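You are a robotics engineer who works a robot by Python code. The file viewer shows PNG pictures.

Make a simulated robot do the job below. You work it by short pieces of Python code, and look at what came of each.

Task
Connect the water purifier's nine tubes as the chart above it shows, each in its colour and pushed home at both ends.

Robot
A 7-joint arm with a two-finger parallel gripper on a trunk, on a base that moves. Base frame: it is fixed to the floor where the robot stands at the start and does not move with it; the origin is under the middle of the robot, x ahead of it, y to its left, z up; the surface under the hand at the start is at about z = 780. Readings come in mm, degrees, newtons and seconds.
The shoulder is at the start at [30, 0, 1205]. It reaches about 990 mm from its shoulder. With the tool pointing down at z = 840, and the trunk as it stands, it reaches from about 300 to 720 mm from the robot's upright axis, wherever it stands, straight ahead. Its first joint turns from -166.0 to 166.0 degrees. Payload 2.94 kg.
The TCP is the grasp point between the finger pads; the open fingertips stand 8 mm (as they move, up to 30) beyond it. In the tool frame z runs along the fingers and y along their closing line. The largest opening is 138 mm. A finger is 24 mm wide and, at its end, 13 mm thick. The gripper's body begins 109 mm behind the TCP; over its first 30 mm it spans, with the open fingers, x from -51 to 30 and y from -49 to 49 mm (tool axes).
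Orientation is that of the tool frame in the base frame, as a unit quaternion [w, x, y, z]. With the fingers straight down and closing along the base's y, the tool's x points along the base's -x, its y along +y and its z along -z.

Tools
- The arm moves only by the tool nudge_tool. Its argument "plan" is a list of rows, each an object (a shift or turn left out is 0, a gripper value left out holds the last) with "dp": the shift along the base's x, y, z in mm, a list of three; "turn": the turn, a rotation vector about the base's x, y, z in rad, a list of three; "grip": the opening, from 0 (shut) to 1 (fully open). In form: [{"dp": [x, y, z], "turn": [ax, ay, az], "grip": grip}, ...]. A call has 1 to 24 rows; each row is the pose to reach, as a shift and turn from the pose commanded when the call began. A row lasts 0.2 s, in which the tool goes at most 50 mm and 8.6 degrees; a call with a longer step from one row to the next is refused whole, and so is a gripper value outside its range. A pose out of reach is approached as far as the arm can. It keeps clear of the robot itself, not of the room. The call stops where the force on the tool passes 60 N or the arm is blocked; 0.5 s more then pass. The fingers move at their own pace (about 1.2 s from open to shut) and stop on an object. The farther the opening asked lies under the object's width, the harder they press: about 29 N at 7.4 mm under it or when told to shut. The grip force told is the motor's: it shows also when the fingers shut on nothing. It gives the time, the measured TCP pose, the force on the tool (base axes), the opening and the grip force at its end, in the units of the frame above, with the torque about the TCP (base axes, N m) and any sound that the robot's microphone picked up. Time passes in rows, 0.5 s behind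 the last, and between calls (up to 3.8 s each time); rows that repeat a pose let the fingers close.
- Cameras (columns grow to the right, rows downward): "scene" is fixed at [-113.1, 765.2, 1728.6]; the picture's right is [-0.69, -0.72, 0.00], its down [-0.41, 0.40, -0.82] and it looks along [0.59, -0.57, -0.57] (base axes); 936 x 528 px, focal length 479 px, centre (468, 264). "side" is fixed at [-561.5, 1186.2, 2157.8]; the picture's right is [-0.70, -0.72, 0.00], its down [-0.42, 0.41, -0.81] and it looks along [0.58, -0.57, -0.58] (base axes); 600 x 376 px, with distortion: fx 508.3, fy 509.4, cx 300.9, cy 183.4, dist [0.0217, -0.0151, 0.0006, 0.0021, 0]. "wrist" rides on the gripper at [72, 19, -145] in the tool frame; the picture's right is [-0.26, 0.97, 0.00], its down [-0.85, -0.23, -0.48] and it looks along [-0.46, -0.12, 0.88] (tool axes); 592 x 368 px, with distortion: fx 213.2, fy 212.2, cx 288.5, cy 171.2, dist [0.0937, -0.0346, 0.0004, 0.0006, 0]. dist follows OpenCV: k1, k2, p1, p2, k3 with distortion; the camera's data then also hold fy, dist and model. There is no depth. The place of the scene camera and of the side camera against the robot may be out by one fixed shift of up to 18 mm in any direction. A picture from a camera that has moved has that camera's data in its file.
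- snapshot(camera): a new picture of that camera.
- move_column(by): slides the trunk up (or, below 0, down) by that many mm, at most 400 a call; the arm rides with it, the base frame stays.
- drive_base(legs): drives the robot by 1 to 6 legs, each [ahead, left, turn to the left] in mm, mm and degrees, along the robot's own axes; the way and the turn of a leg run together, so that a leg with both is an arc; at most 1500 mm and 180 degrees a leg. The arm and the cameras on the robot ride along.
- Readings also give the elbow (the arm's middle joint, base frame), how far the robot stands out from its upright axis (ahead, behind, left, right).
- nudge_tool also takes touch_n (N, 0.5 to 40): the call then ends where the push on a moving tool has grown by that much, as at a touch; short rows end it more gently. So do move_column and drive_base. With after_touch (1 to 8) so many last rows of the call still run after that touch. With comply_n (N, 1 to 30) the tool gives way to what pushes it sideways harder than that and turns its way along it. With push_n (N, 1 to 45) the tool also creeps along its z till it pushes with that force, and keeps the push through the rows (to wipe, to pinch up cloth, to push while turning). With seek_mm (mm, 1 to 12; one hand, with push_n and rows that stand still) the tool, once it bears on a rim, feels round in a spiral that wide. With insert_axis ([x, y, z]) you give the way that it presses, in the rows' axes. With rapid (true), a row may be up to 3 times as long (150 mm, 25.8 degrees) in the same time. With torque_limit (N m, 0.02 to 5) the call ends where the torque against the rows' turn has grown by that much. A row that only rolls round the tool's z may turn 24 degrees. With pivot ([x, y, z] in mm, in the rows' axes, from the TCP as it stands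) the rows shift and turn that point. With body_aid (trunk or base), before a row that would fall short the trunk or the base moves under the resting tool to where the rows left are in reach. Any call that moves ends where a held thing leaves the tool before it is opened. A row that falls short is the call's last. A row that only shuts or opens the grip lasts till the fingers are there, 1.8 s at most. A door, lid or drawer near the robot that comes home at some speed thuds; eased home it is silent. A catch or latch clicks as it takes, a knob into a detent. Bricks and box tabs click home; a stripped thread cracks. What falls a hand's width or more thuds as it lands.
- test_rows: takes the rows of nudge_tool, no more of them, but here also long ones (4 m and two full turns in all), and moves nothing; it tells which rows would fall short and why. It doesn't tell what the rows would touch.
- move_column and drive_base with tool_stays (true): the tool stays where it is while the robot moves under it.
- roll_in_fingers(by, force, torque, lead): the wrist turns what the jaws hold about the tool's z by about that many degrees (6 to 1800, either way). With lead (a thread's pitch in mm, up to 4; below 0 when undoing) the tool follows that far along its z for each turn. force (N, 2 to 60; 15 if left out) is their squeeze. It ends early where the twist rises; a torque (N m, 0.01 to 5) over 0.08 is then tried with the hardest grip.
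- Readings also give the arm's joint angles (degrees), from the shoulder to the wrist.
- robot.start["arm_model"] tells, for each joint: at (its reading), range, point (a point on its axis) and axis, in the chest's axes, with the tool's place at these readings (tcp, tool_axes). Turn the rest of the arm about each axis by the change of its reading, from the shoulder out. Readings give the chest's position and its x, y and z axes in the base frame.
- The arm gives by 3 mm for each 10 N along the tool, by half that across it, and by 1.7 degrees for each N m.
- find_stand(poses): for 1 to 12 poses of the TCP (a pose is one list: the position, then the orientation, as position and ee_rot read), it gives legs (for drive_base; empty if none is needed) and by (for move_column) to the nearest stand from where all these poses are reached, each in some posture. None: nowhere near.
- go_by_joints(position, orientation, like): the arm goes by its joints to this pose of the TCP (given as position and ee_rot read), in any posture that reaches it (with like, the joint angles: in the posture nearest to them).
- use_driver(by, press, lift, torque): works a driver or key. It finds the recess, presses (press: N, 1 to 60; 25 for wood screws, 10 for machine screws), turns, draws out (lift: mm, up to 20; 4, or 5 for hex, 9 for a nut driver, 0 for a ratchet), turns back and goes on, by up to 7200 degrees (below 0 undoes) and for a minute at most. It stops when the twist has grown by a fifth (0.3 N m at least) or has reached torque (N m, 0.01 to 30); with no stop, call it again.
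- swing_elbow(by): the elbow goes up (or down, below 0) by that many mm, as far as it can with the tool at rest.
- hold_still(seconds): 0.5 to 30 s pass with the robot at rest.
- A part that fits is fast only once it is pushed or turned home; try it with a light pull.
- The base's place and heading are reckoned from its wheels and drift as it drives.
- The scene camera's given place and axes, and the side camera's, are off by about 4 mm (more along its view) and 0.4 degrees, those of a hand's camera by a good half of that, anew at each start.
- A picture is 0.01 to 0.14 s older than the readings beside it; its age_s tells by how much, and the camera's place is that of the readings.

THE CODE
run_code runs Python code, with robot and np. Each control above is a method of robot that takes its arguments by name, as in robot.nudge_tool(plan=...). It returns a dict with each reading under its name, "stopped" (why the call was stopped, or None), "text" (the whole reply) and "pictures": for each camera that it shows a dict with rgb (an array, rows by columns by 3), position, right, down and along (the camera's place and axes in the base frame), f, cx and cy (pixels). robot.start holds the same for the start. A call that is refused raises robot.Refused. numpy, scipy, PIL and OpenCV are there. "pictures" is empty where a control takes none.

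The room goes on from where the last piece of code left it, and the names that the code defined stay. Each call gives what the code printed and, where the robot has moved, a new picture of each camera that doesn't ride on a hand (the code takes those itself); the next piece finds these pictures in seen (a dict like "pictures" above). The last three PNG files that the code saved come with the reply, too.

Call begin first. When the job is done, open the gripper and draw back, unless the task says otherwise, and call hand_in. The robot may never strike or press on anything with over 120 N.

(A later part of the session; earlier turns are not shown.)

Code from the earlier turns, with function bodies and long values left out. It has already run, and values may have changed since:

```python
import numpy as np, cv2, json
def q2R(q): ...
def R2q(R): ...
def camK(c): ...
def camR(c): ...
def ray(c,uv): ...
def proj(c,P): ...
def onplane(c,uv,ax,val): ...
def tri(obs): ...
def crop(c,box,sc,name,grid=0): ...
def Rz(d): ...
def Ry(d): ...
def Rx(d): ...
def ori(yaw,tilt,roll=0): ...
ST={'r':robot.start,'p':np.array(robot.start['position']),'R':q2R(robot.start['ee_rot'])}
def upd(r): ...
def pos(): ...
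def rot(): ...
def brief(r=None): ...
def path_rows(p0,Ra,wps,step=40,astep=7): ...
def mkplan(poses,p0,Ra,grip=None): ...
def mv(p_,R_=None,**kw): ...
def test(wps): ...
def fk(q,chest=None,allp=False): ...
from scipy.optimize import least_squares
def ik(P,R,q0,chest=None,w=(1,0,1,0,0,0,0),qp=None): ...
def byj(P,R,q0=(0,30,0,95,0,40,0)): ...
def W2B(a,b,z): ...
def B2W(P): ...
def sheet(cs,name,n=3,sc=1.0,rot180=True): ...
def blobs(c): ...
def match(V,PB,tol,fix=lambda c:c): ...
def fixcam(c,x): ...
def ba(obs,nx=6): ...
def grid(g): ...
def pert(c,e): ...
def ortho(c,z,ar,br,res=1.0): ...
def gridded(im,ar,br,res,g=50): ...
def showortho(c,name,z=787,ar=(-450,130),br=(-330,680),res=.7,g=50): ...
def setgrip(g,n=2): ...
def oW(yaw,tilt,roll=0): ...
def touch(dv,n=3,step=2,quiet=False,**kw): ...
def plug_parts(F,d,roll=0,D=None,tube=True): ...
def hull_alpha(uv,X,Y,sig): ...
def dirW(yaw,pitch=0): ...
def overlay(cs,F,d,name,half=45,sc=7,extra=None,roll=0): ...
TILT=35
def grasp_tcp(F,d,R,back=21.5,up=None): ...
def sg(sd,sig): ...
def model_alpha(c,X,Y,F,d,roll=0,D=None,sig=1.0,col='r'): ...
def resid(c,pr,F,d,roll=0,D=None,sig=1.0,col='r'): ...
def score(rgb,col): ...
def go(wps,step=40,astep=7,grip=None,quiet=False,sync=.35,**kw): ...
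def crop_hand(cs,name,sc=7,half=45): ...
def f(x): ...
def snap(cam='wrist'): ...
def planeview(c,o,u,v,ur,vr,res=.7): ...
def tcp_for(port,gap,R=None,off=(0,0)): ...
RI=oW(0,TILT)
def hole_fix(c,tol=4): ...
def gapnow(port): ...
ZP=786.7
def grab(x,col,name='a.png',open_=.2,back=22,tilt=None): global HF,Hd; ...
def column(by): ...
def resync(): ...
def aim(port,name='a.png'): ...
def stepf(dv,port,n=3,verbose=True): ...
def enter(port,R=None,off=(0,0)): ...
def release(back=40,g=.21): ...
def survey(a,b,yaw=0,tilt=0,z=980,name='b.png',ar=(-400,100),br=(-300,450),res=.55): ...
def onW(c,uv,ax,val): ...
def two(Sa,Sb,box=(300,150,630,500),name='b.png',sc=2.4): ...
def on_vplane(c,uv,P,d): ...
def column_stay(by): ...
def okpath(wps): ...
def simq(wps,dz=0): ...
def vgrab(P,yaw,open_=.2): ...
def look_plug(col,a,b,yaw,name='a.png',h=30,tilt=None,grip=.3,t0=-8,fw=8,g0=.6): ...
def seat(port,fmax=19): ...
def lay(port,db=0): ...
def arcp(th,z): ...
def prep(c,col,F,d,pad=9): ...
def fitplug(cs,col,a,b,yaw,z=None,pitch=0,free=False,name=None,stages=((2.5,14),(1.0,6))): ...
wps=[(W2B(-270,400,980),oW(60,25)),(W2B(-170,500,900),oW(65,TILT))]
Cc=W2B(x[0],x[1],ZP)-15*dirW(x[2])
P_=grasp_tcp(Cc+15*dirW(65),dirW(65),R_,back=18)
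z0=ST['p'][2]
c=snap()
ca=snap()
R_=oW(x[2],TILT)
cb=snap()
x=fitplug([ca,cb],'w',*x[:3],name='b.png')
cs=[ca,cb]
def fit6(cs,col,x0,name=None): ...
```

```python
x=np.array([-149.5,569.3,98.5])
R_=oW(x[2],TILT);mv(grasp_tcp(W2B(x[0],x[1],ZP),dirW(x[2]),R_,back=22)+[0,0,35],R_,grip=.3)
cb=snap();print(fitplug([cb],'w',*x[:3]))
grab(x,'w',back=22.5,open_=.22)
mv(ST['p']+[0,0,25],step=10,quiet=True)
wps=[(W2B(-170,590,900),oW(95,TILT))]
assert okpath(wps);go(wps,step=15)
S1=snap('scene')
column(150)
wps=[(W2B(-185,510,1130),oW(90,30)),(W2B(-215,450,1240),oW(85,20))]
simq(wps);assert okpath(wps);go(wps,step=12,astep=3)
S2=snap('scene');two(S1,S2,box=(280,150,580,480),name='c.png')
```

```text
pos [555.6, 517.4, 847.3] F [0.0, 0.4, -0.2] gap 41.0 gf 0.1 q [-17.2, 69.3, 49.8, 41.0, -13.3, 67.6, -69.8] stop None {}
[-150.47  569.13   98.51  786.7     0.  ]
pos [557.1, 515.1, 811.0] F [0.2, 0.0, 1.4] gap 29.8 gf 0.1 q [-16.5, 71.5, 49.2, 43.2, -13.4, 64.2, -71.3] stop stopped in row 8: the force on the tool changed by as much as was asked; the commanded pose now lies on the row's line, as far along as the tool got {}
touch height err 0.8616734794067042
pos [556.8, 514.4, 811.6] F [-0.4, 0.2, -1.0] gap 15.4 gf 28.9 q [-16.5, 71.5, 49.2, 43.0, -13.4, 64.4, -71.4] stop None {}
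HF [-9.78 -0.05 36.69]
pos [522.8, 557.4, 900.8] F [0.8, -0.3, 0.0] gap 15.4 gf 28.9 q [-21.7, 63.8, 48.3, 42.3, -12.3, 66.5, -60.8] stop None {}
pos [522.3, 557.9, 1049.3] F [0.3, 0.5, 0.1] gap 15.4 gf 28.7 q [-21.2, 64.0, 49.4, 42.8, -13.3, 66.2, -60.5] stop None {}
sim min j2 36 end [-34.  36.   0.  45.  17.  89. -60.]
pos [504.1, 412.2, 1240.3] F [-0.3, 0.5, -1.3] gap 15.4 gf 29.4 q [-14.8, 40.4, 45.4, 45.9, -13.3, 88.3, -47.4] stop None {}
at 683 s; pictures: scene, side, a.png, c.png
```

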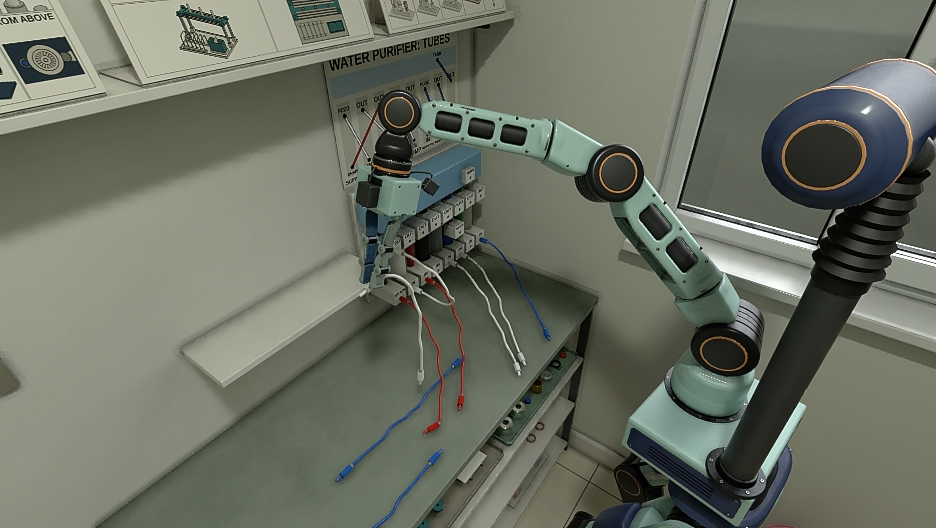

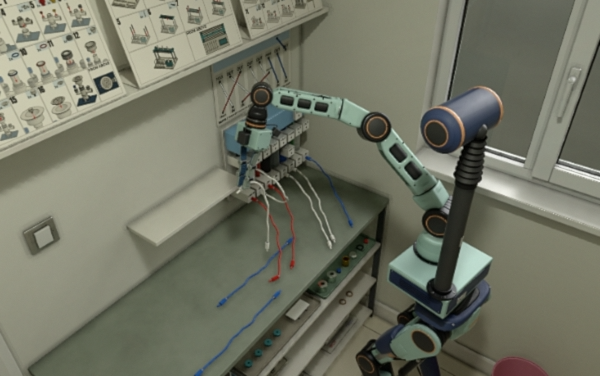

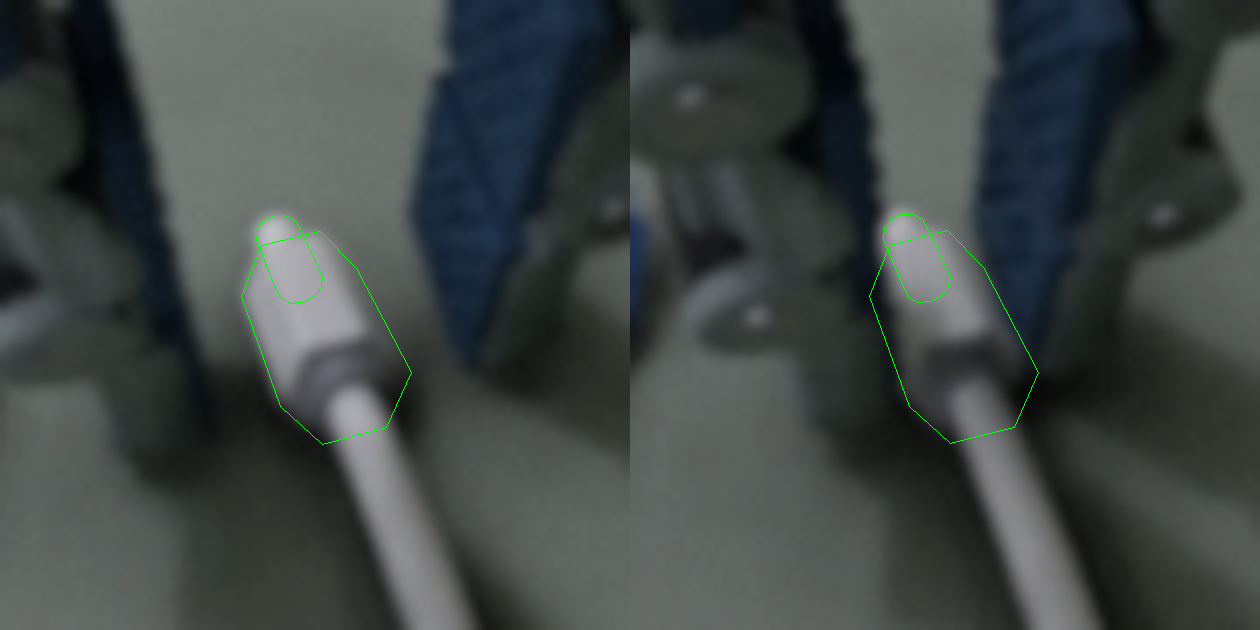

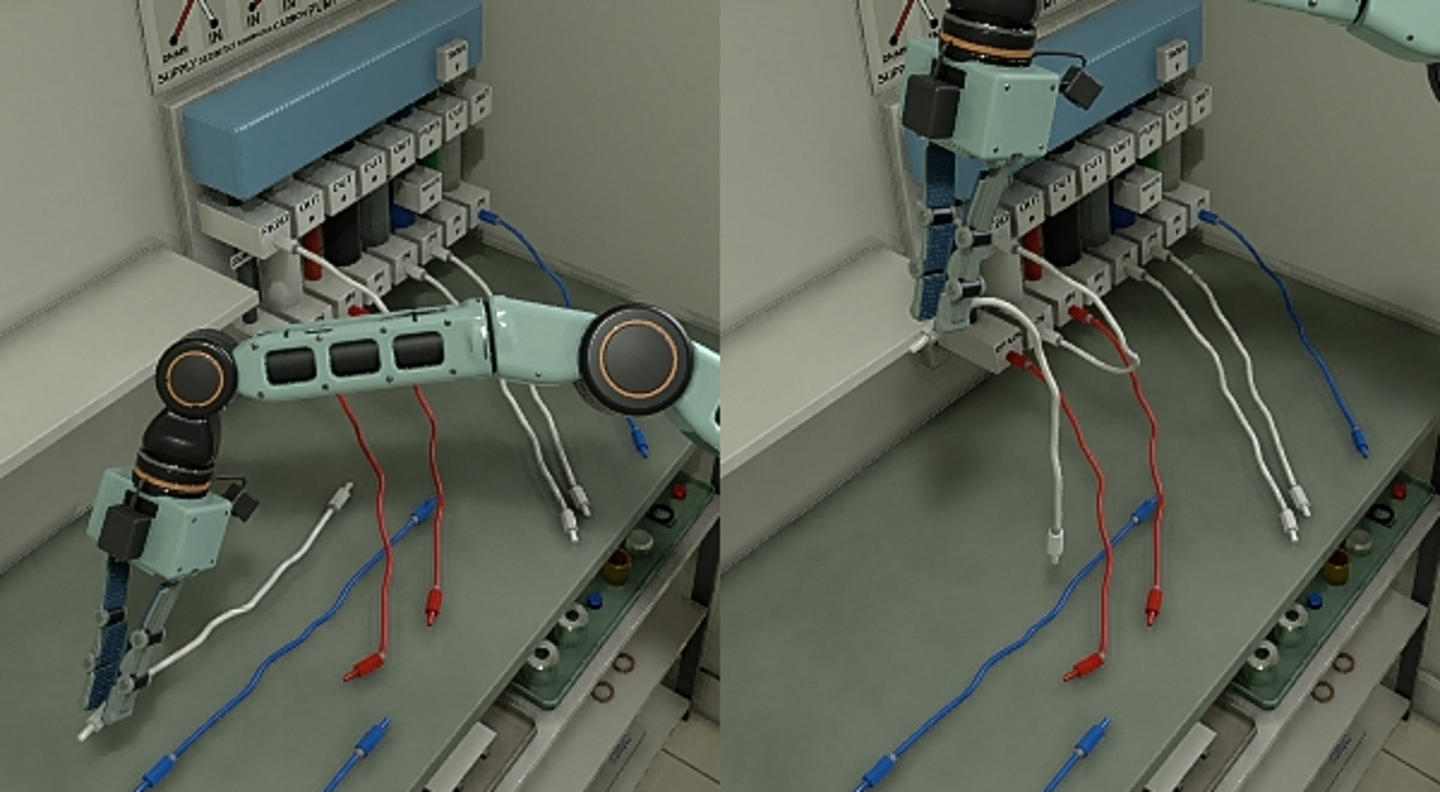

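```python
wps=[(W2B(-225,350,1240),oW(45,10)),(W2B(-200,250,1240),oW(0,10)),(W2B(-240,152,1225),oW(-45,10)),(W2B(-245,148,1200),oW(-45,12))]
assert simq(wps)>8 and okpath(wps);go(wps,step=12,astep=3)
robot.hold_still(seconds=4)
lay('B4',30)
```

```text
sim min j2 14 end [-18.  14.  -0.  83. -10.  75.  54.]
pos [526.5, 111.7, 1200.0] F [0.2, 0.0, 0.3] gap 15.4 gf 28.9 q [-7.2, 14.5, 13.1, 83.1, -13.3, 76.2, 57.3] stop None {}
pos [581.8, 58.3, 1075.8] F [-0.2, -0.1, -0.2] gap 15.4 gf 28.9 q [-11.1, 18.2, 8.3, 105.1, -42.0, 44.3, 81.0] stop None {}
pos [581.8, 58.0, 1075.8] F [1.4, 0.3, 0.2] gap 15.4 gf 28.7 q [-8.0, 11.7, 12.0, 87.8, -31.5, 64.0, 64.1] stop None {}
pos [717.5, 21.1, 932.0] F [0.2, 0.5, 0.5] gap 15.4 gf 28.3 q [21.3, 32.2, 29.6, 87.2, -18.8, 30.1, 2.5] stop None {}
elbow [-559.41   28.51 1274.4 ]
holes 1 true-cmd in W [-0.26 -0.85 -0.69]
at 712 s; pictures: scene, side, b.png, a.png
```

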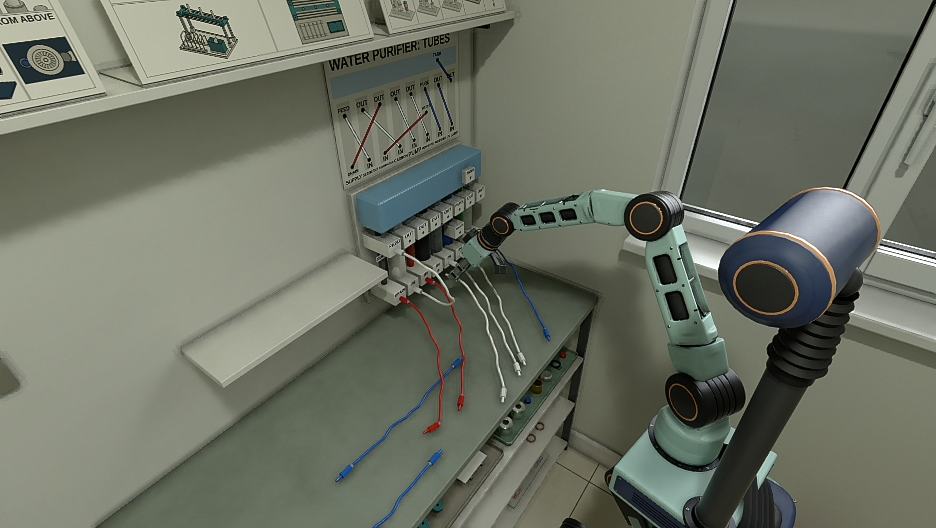

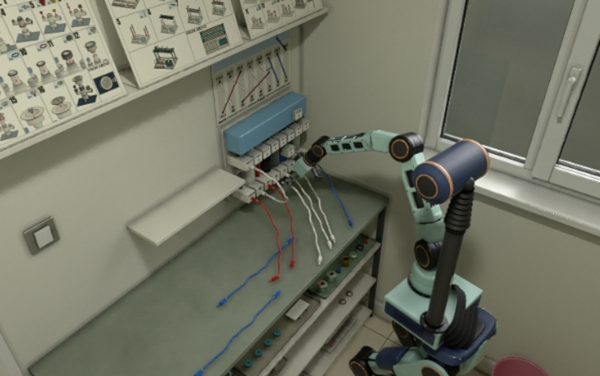

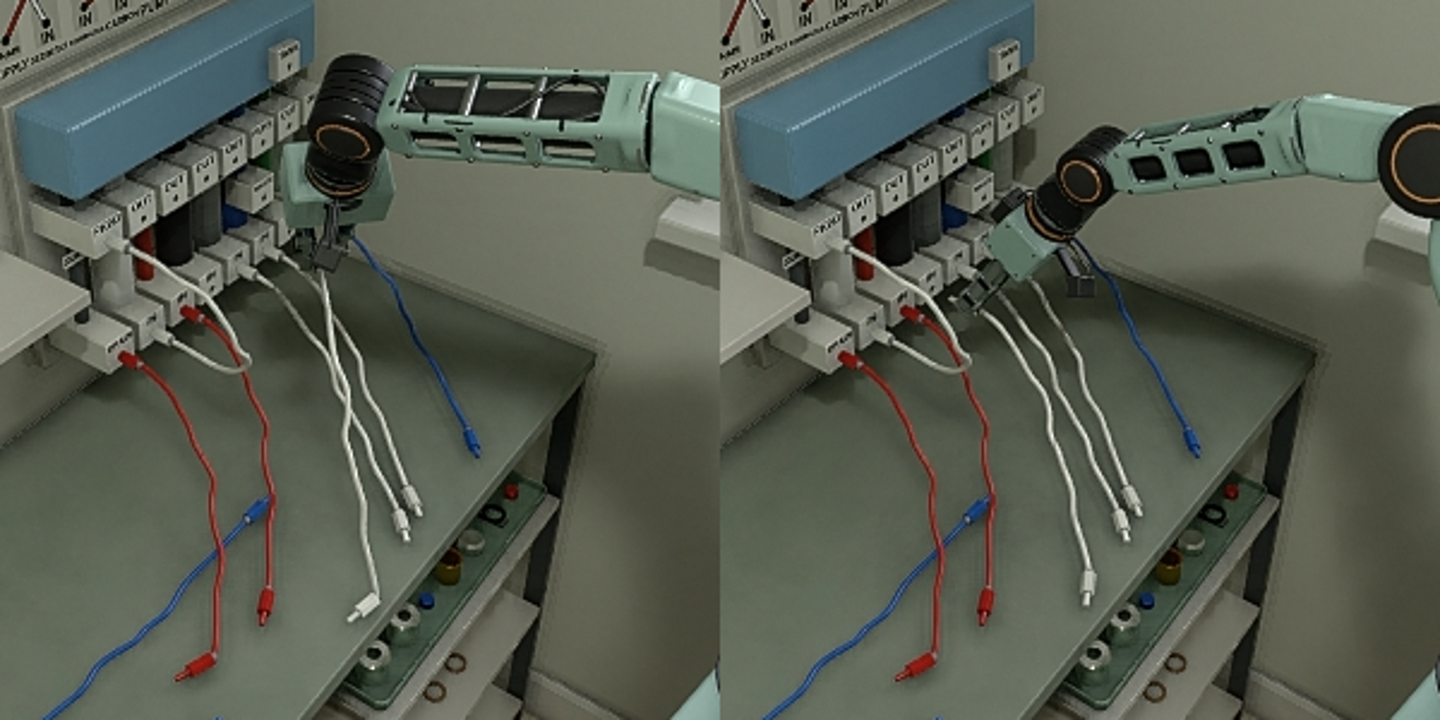

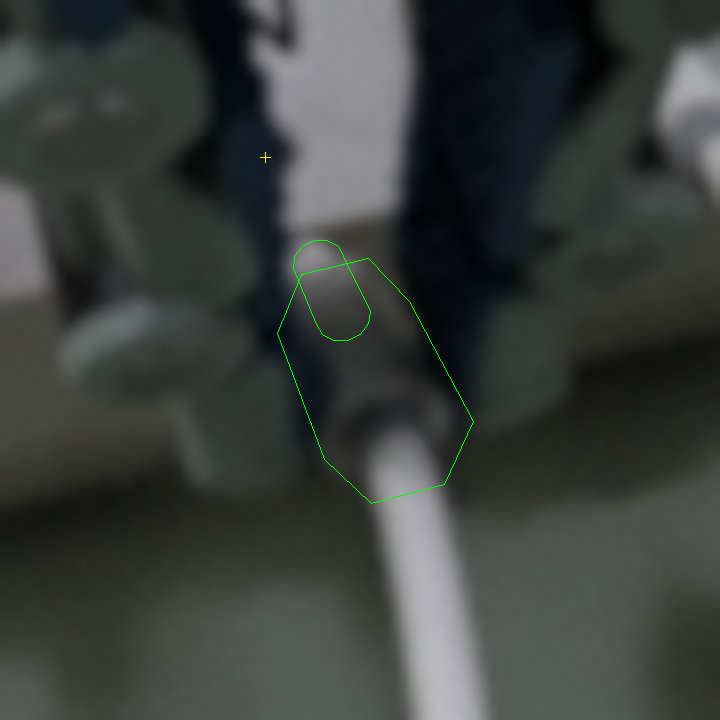

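```python
if enter('B4',off=(.3,.3)) and seat('B4'):
    release(); crop_hand([ST['cr']],'c.png',6,70)
    mv(W2B(-200,10,1020),RI,step=20)
    c=survey(-320,220,0,-5,z=980,br=(-150,600))
```

```text
first touch [-8.05 -0.07 -0.63] [ 1.29 -1.86  0.  ] True
push -8.0/3 -7.6/3 -4.4/7 -4.8/10 -4.2/12 -1.8/10* 0.3/10 0.4/14 0.4/18 0.5/22 side [-1.3  1.8] gap 15.4
pull 7.9 N [ 0.5 -0.7 -0.4] [ 0.6 -1.2 -0.7] heard ['snap'] holds True
pos [736.8, 26.4, 965.8] F [0.0, -0.5, 0.4] gap 28.8 gf 0.0 q [19.3, 33.3, 29.3, 79.4, -17.7, 36.5, 1.5] stop None {}
pos [595.8, -18.1, 1019.4] F [0.2, 0.4, -0.8] gap 28.8 gf 0.0 q [42.7, 8.5, 40.1, 104.7, 5.4, 34.9, -18.4] stop None {}
pos [438.9, 169.7, 977.7] F [0.6, -0.5, -1.0] gap 137.8 gf 0.0 q [14.5, 19.2, 46.1, 93.1, -12.5, 78.6, 23.8] stop None {}
at 733 s; pictures: scene, side, c.png, b.png
```

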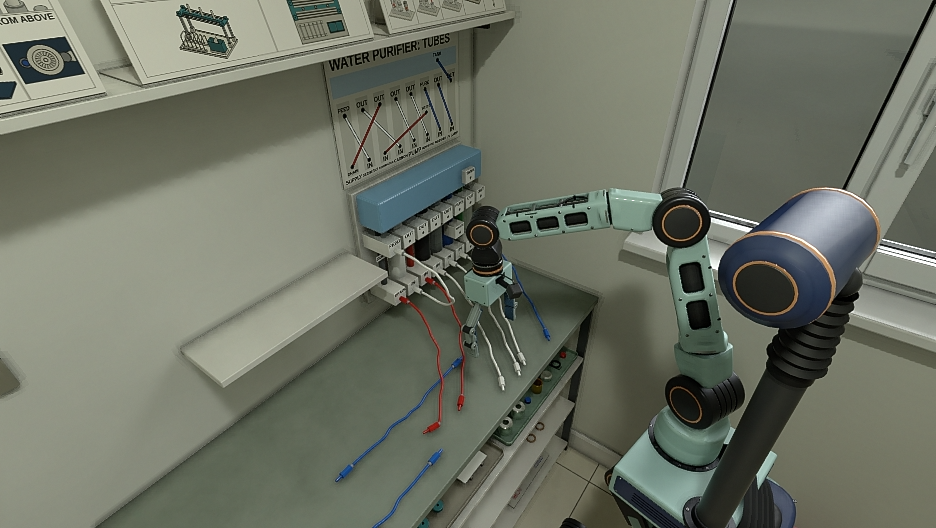

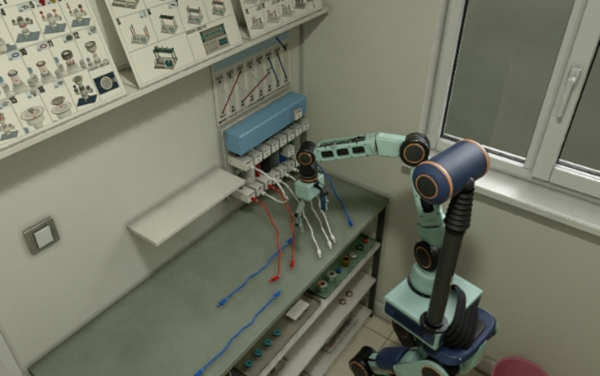

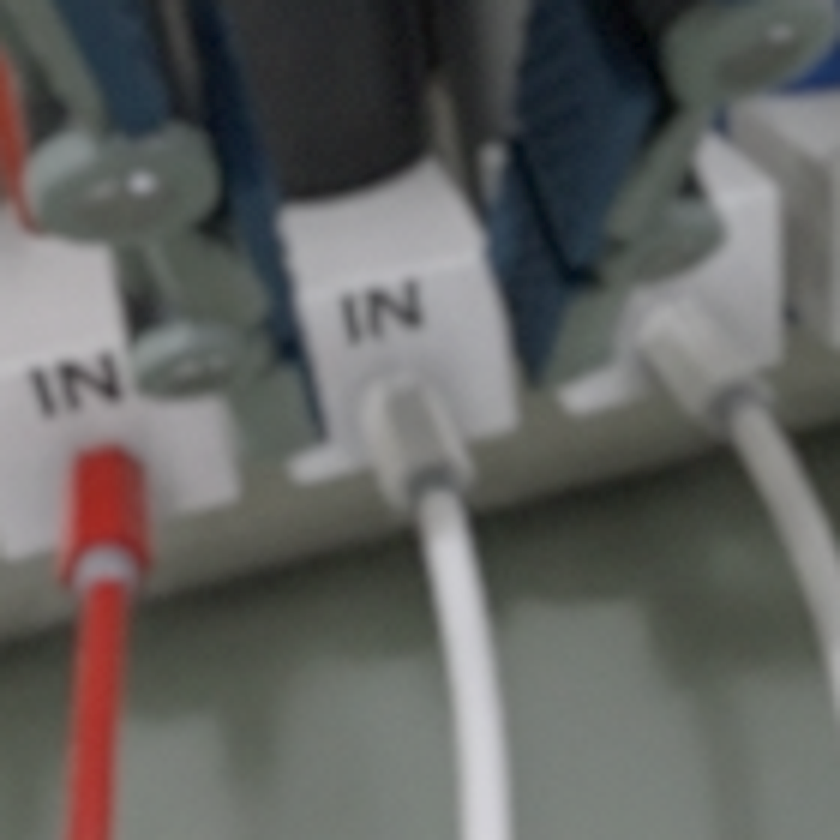

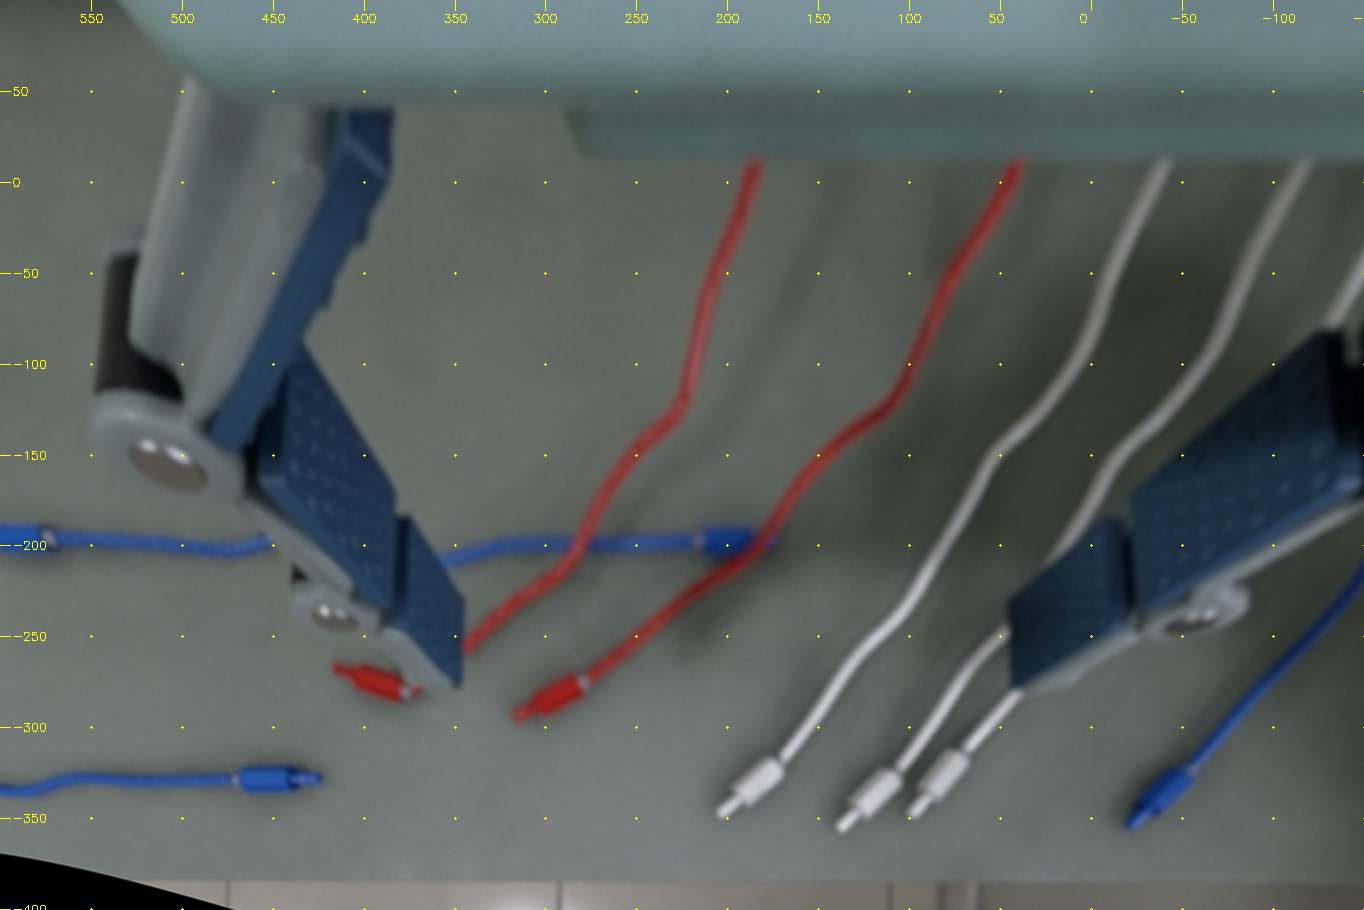

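```python
mv(W2B(-290,300,930),oW(90,-5),grip=.5)
x=look_plug('r',-287,306,117,name='b.png',g0=.5)
assert np.hypot(x[0]+287,x[1]-306)<6 and abs(x[2]-117)<7
grab(x,'r',back=22.5)
mv(ST['p']+[0,0,30],step=10,quiet=True)
wps=[(W2B(-285,250,900),oW(105,TILT)),(W2B(-275,170,1010),oW(60,TILT))]
assert okpath(wps);go(wps,step=12,astep=4)
S1=snap('scene')
wps=[(W2B(-200,75,1110),oW(12,TILT)),(W2B(-150,-20,1090),RI)]
simq(wps);assert okpath(wps);go(wps,step=12,astep=4)
S2=snap('scene');two(S1,S2,box=(350,170,600,440),name='c.png',sc=3)
```

```text
pos [456.7, 251.6, 932.0] F [-0.1, -0.9, 1.1] gap 68.9 gf 0.0 q [8.3, 34.2, 60.4, 90.4, -34.4, 77.3, -42.8] stop None {}
pos [451.7, 265.3, 872.1] F [0.2, 0.2, 0.9] gap 68.9 gf 0.0 q [6.5, 39.1, 61.9, 97.3, -45.0, 71.0, -58.7] stop None {}
v0 [-288.12  304.03  119.52  786.7     0.  ]
pos [476.6, 234.3, 840.0] F [-0.7, -0.2, -0.5] gap 40.7 gf 0.0 q [29.3, 64.6, 73.4, 86.8, -26.4, 72.7, -89.2] stop None {}
both [-288.23  304.66  120.51  786.7     0.  ]
pos [476.6, 233.5, 810.2] F [0.0, 0.2, 0.3] gap 27.9 gf 0.0 q [28.3, 66.7, 71.2, 87.0, -28.2, 71.0, -91.0] stop stopped in row 8: the force on the tool changed by as much as was asked; the commanded pose now lies on the row's line, as far along as the tool got {}
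touch height err 0.06167347940674972
pos [475.5, 233.8, 812.3] F [0.3, 0.4, 0.4] gap 15.2 gf 28.9 q [28.2, 66.6, 71.2, 86.9, -28.1, 71.1, -90.9] stop None {}
HF [-10.27  -0.08  36.99]
pos [495.1, 126.1, 1010.9] F [0.3, 0.2, -0.4] gap 15.2 gf 29.1 q [69.9, 32.8, 89.9, 105.9, -5.0, 52.5, -54.0] stop None {}
sim min j2 3 end [  8.  14.  -0.  84.  14.  49. -24.]
pos [650.5, -37.5, 1090.9] F [-1.1, -0.4, -0.5] gap 15.2 gf 28.9 q [51.5, 21.7, 59.0, 83.8, -16.7, 49.8, -3.5] stop None {}
at 755 s; pictures: scene, side, b.png, a.png, c.png
```

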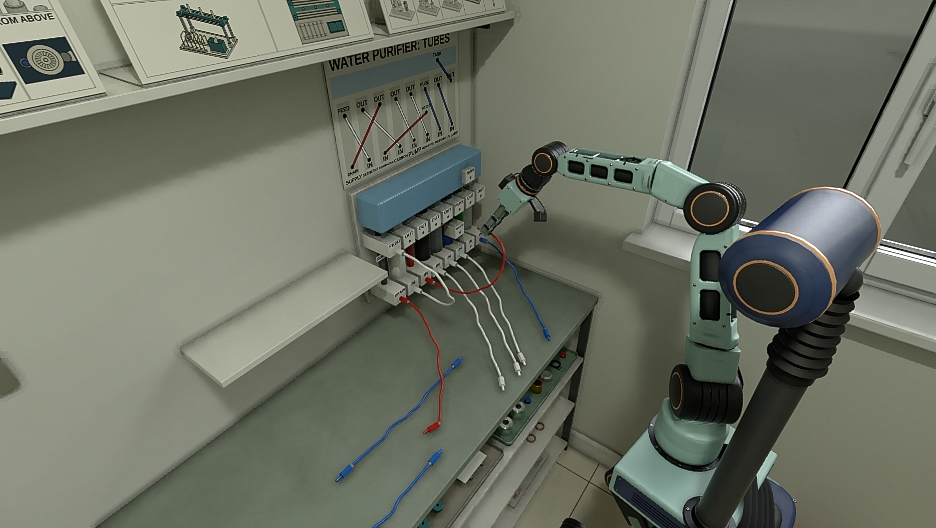

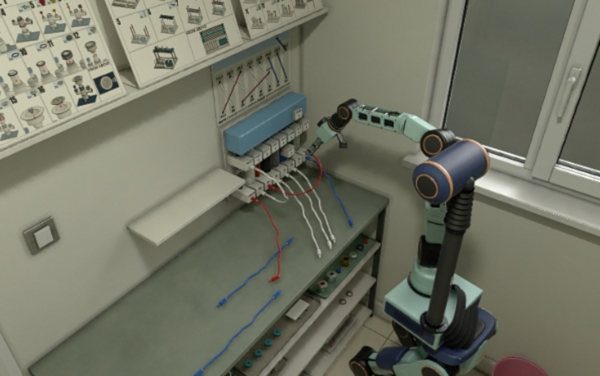

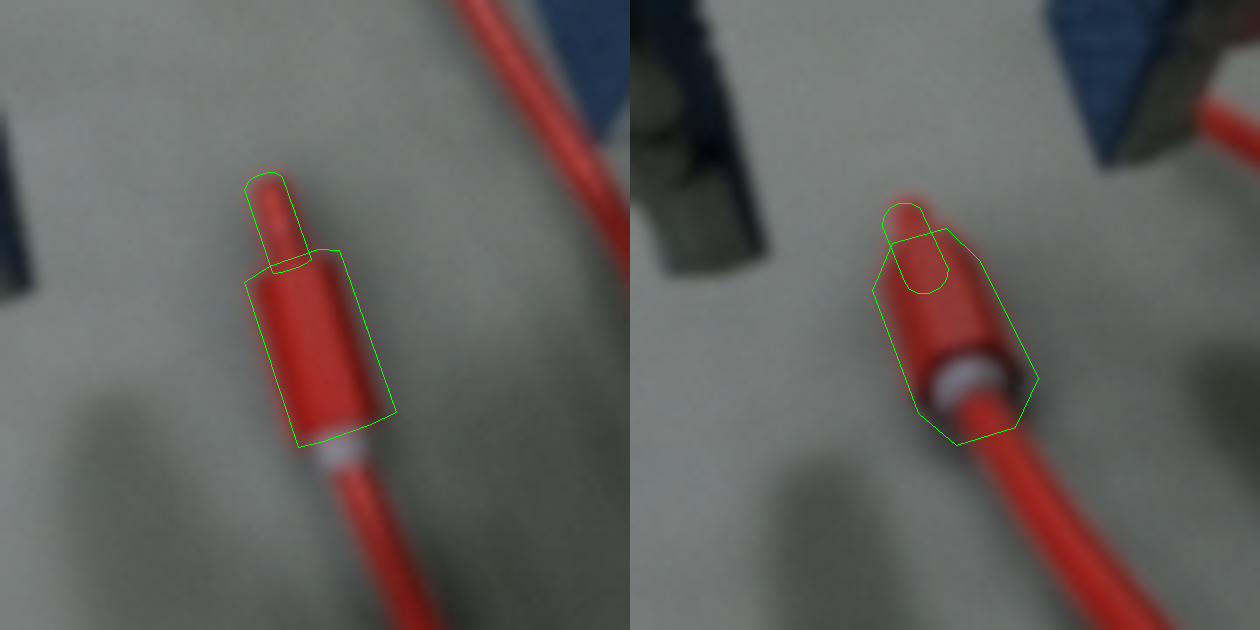

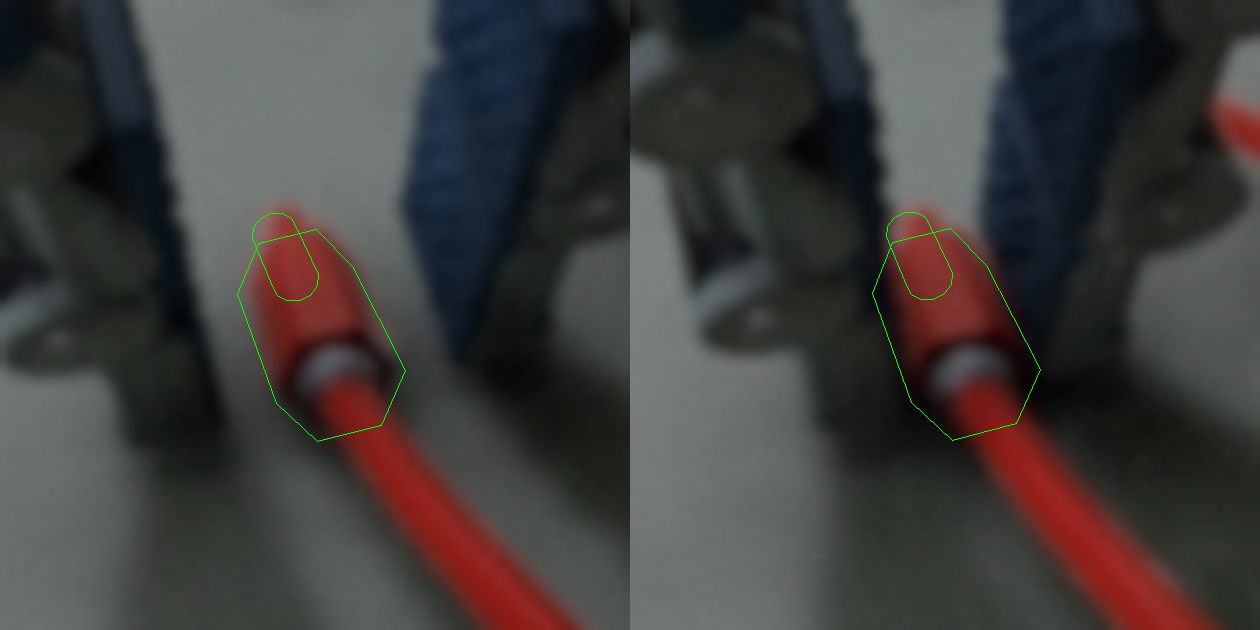

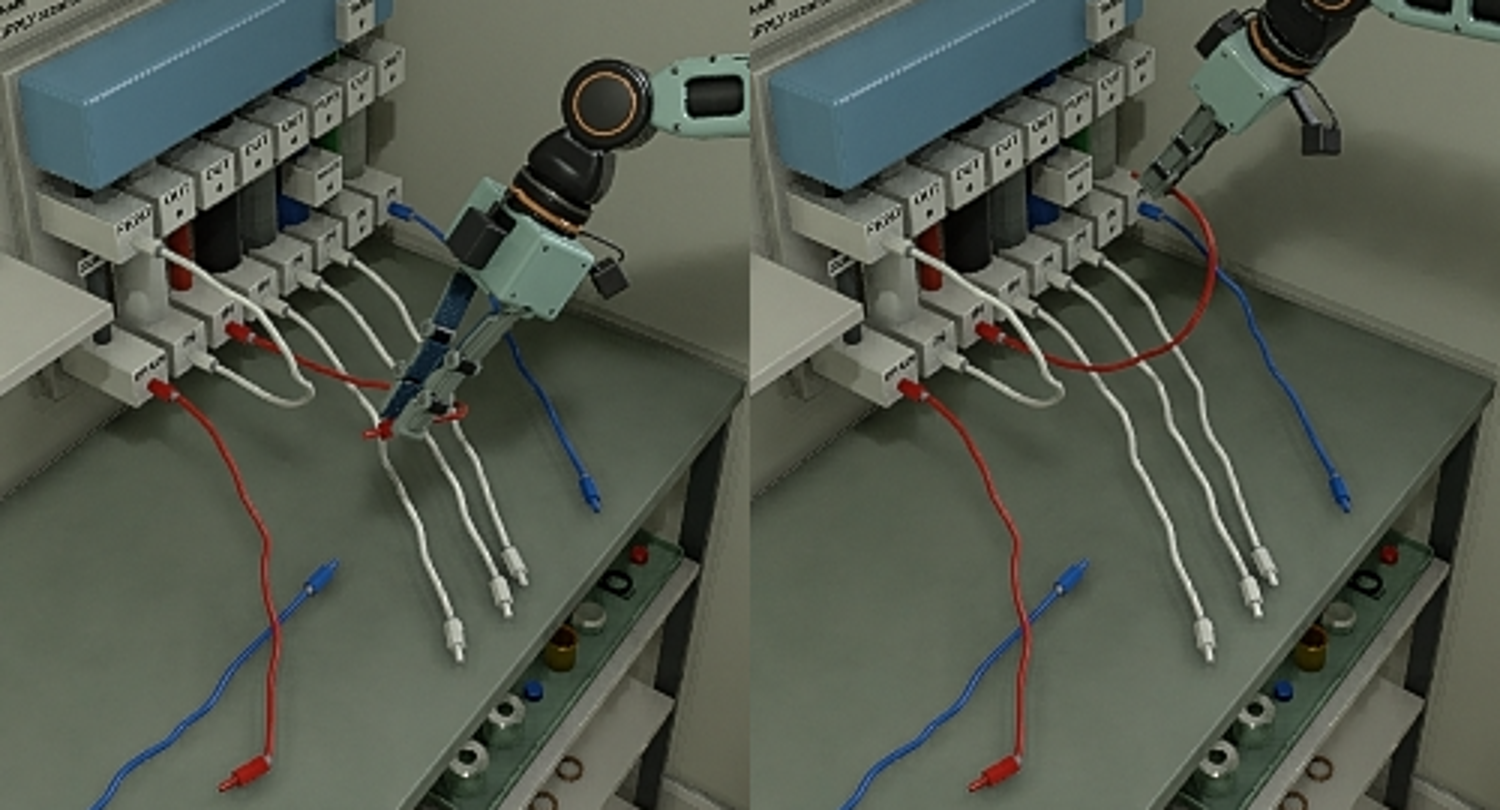

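```python
def elbow_up():
    r=upd(robot.swing_elbow(by=120)); print('elbow',B2W(r['elbow']).round(0),r['joint angles'])
elbow_up()
wps=[(W2B(-105,-75,1030),RI),(tcp_for('W',55),RI),(tcp_for('W',45),RI)]
assert okpath(wps);go(wps,step=10)
aim('W')
S2=snap('scene');crop(S2,(370,190,570,400),4,'b.png')
```

```text
elbow [-656.   26. 1312.] [46.5, 19.2, 50.9, 83.8, -10.9, 49.1, -7.4]
pos [734.5, -84.1, 1009.5] F [0.3, -0.3, 0.2] gap 15.2 gf 28.7 q [37.0, 36.6, 43.0, 71.7, -19.3, 46.2, -8.4] stop None {}
holes 5 true-cmd in W [-2.4   0.82 -0.07]
at 759 s; pictures: scene, side, a.png, b.png
```

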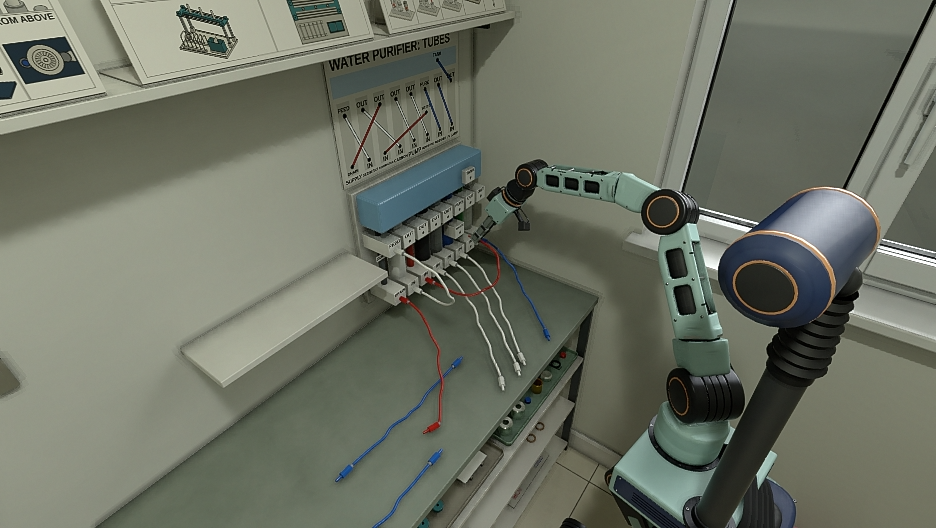

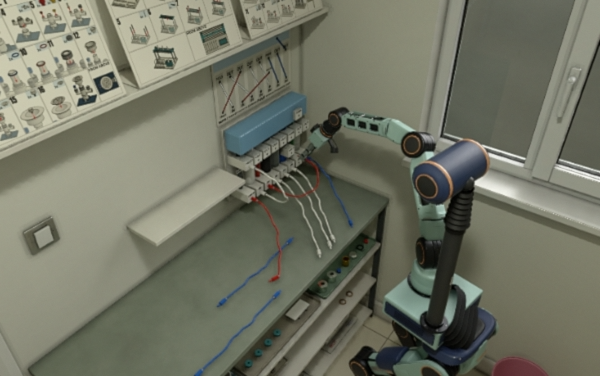

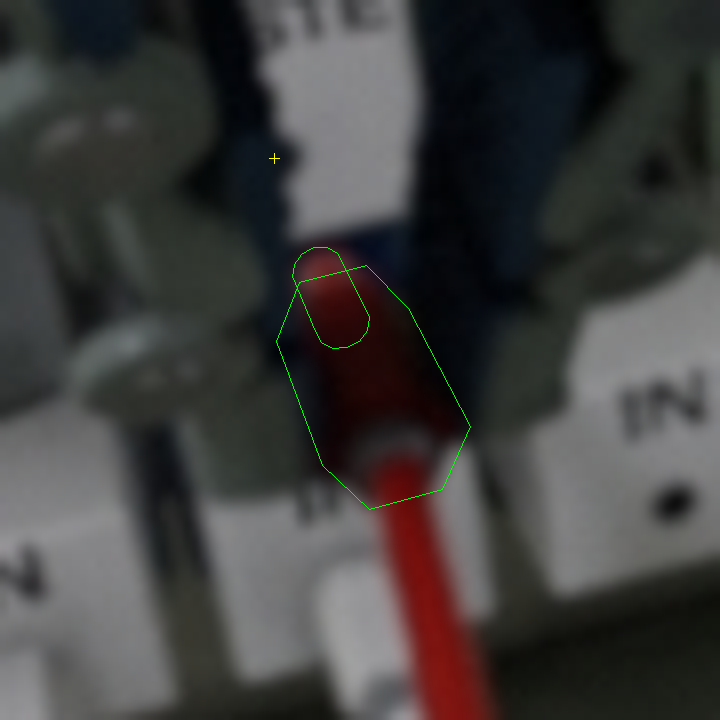

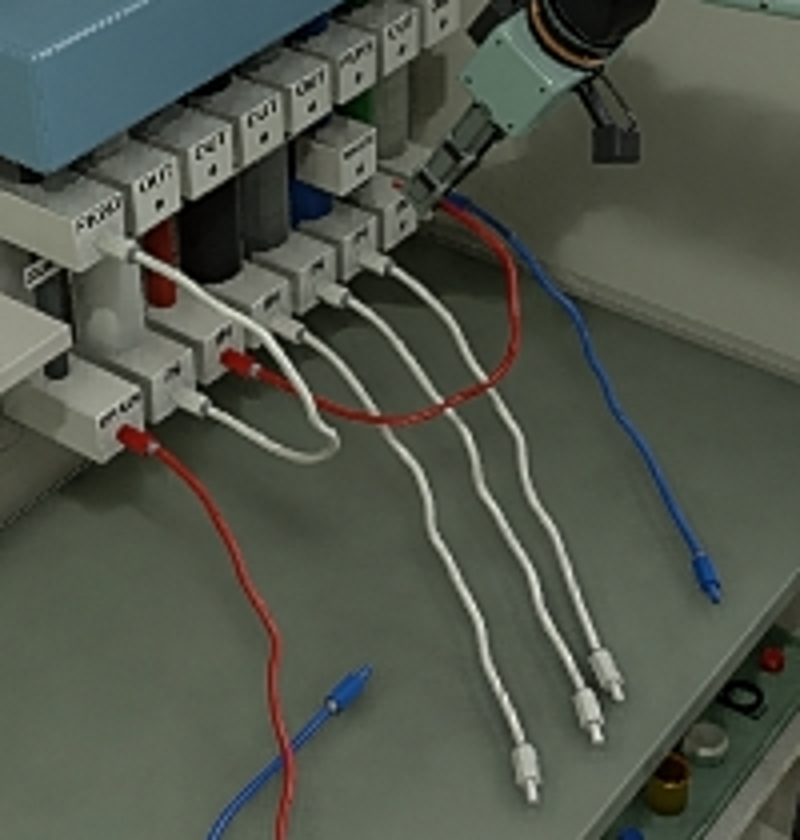

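```python
if enter('W',off=(0,0)) and seat('W'):
    release(); crop_hand([ST['cr']],'c.png',6,70)
    mv(W2B(-150,-40,1100),RI,step=20); elbow_up()
    c=survey(-320,120,0,-5,z=980,br=(-200,550))
```

```text
first touch [-10.37  -0.45   0.21] [-0.94  0.98 -0.4 ] True
push -10.0/4 -6.5/4 -4.5/6 -4.5/8 -3.8/12 -2.9/13 0.1/10* 0.4/12 0.6/16 0.6/19 side [1.9 1. ] gap 15.2
pull 6.3 N [ 0.6 -0.9 -0.3] [ 0.2 -0.1 -1.7] heard ['snap'] holds True
pos [756.5, -81.8, 1041.1] F [0.6, -0.1, -0.2] gap 28.8 gf 0.0 q [32.3, 39.3, 41.3, 60.7, -19.3, 53.0, -9.2] stop None {}
pos [653.6, -57.6, 1100.1] F [0.3, 0.2, 0.3] gap 28.8 gf 0.1 q [45.7, 19.7, 47.5, 80.7, -7.5, 51.1, -11.7] stop None {}
elbow [-650.   39. 1318.] [37.0, 17.4, 34.9, 80.4, -0.3, 51.1, -16.6]
pos [458.2, 69.1, 982.1] F [-0.3, -0.8, 0.2] gap 137.0 gf 0.0 q [19.8, 15.0, 35.1, 94.9, -8.4, 77.7, 6.7] stop None {}
at 781 s; pictures: scene, side, c.png, b.png
```

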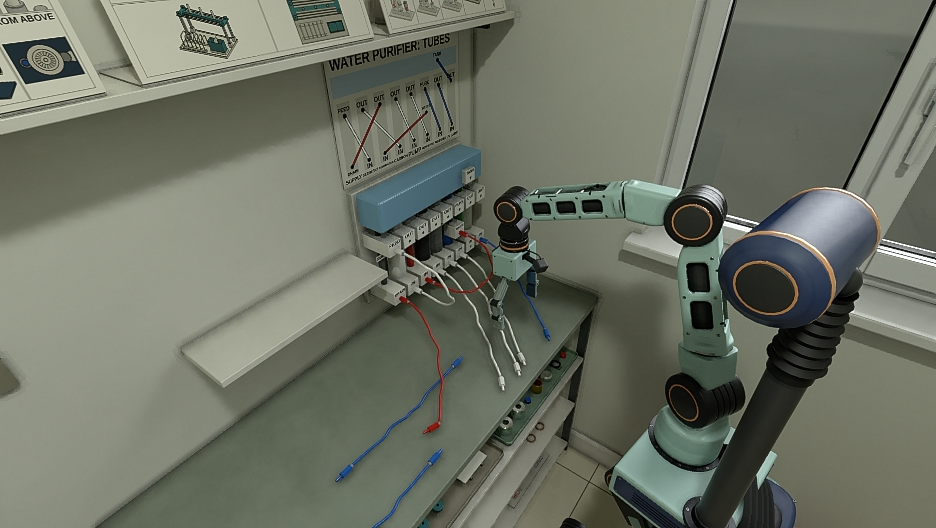

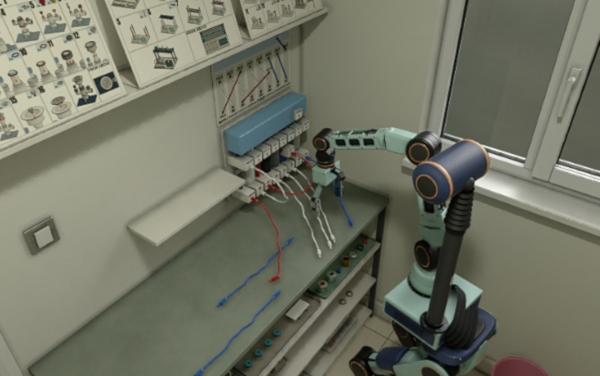

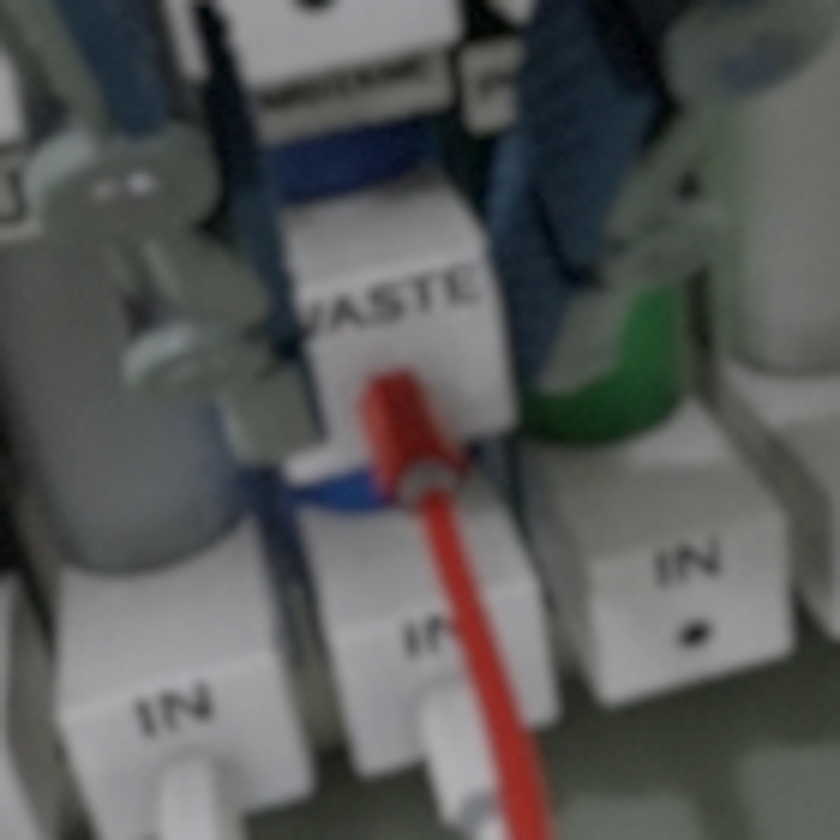

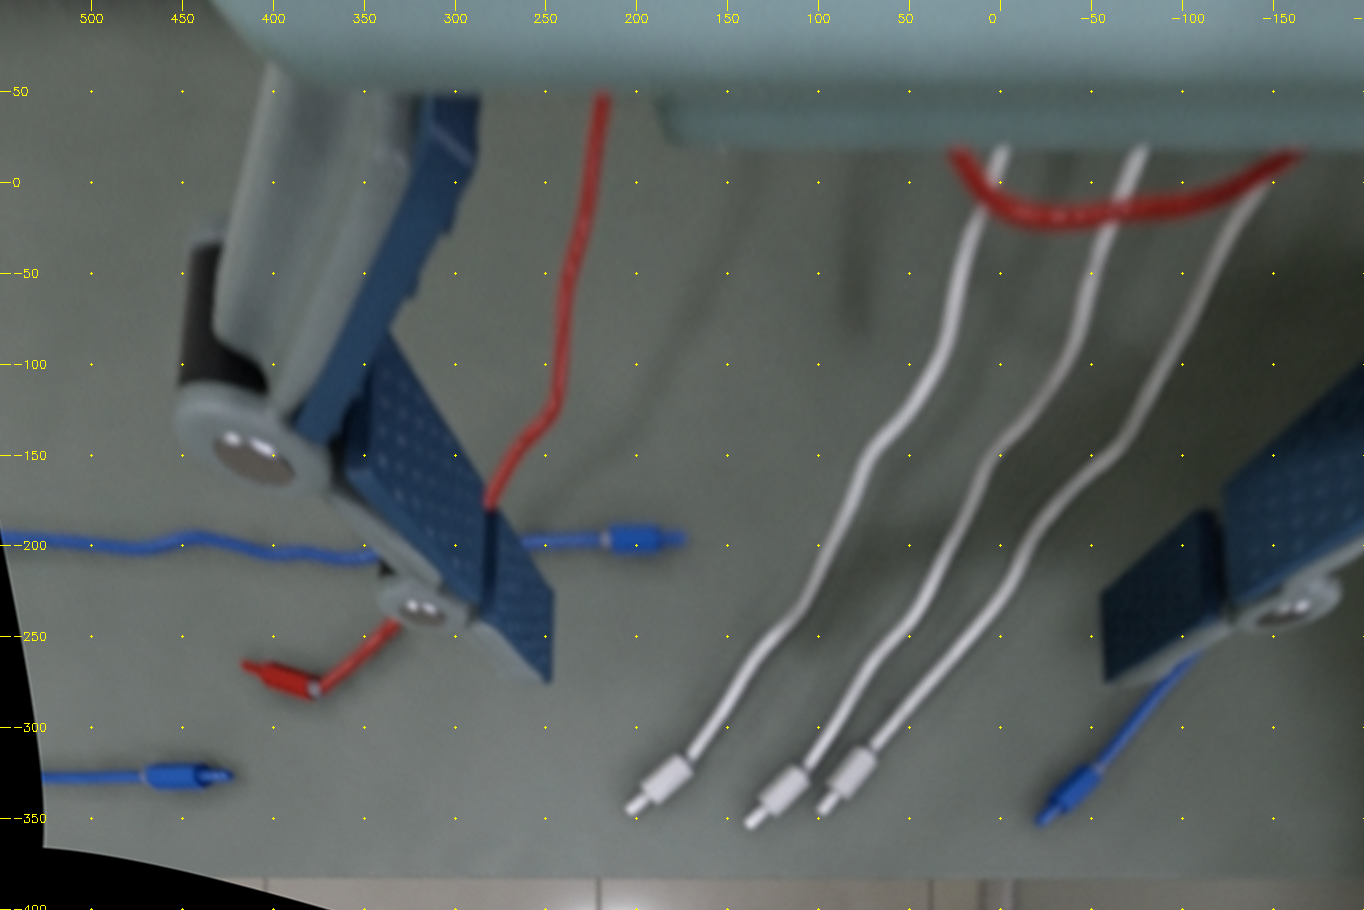

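```python
def second(col,a,b,yaw,wps1,wps2,port,open_=.2,pre=None,**kw):
    mv(W2B(a+15,b-10,930),oW(np.clip(yaw,-90,90),-5),grip=.5)
    x=look_plug(col,a,b,yaw,name='b.png',g0=.5,**kw)
    assert np.hypot(x[0]-a,x[1]-b)<6 and abs(x[2]-yaw)<7
    grab(x,col,back=22.5,open_=open_,name='g.png')
    print('elbow',B2W(ST['r']['elbow']).round(0))
    mv(ST['p']+[0,0,30],step=10,quiet=True)
    assert okpath(wps1);go(wps1,step=12,astep=4);elbow_up()
    S1=snap('scene')
    wps2=wps2+[(tcp_for(port,60),RI),(tcp_for(port,45),RI)]
    assert okpath(wps2);go(wps2,step=12,astep=4)
    S2=snap('scene');two(S1,S2,box=(350,170,600,440),name='c.png',sc=3)
    aim(port)
second('w',-338,193,130,[(W2B(-295,160,900),oW(112,TILT)),(W2B(-255,140,1010),oW(65,TILT))],[(W2B(-170,134,1095),oW(10,TILT))],'T2')
```

```text
pos [445.5, 131.3, 929.0] F [-0.8, 0.3, -0.2] gap 68.8 gf 0.0 q [22.1, 18.6, 51.9, 104.0, -21.4, 67.7, -63.2] stop None {}
pos [423.7, 142.0, 872.3] F [0.1, 0.5, -1.0] gap 68.8 gf 0.1 q [26.5, 19.3, 59.5, 117.0, -30.4, 54.1, -90.6] stop None {}
v0 [-339.    193.27  134.13  786.7     0.  ]
pos [449.6, 122.1, 842.0] F [-0.7, 0.4, 0.0] gap 42.0 gf 0.2 q [33.3, 53.3, 58.6, 88.7, -14.8, 81.0, -118.7] stop None {}
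both [-338.95  192.75  135.67  786.7     0.  ]
pos [451.4, 122.2, 811.6] F [0.5, -0.7, 0.3] gap 27.2 gf 0.0 q [32.6, 56.6, 58.1, 89.1, -18.1, 78.8, -119.2] stop stopped in row 7: the force on the tool changed by as much as was asked; the commanded pose now lies on the row's line, as far along as the tool got {}
touch height err 1.461673479406727
pos [451.2, 122.4, 811.6] F [1.0, 0.4, 0.6] gap 15.2 gf 29.5 q [32.6, 56.6, 58.1, 89.1, -18.1, 78.8, -119.2] stop None {}
HF [-10.04   0.13  36.82]
elbow [-506.  -64. 1165.]
pos [519.1, 101.5, 1009.1] F [-0.2, 0.3, -1.1] gap 15.2 gf 29.0 q [55.7, 22.7, 63.0, 98.3, 14.9, 60.2, -78.0] stop None {}
elbow [-651.   64. 1325.] [28.3, 14.1, 26.1, 98.3, 31.2, 65.0, -90.9]
pos [698.0, 127.0, 1088.9] F [0.2, 0.4, -0.5] gap 15.2 gf 28.4 q [-0.2, 23.6, 16.3, 71.2, -10.9, 51.1, 7.1] stop None {}
holes 6 true-cmd in W [-0.56 -0.88  0.65]
at 804 s; pictures: scene, side, g.png, c.png, a.png
```

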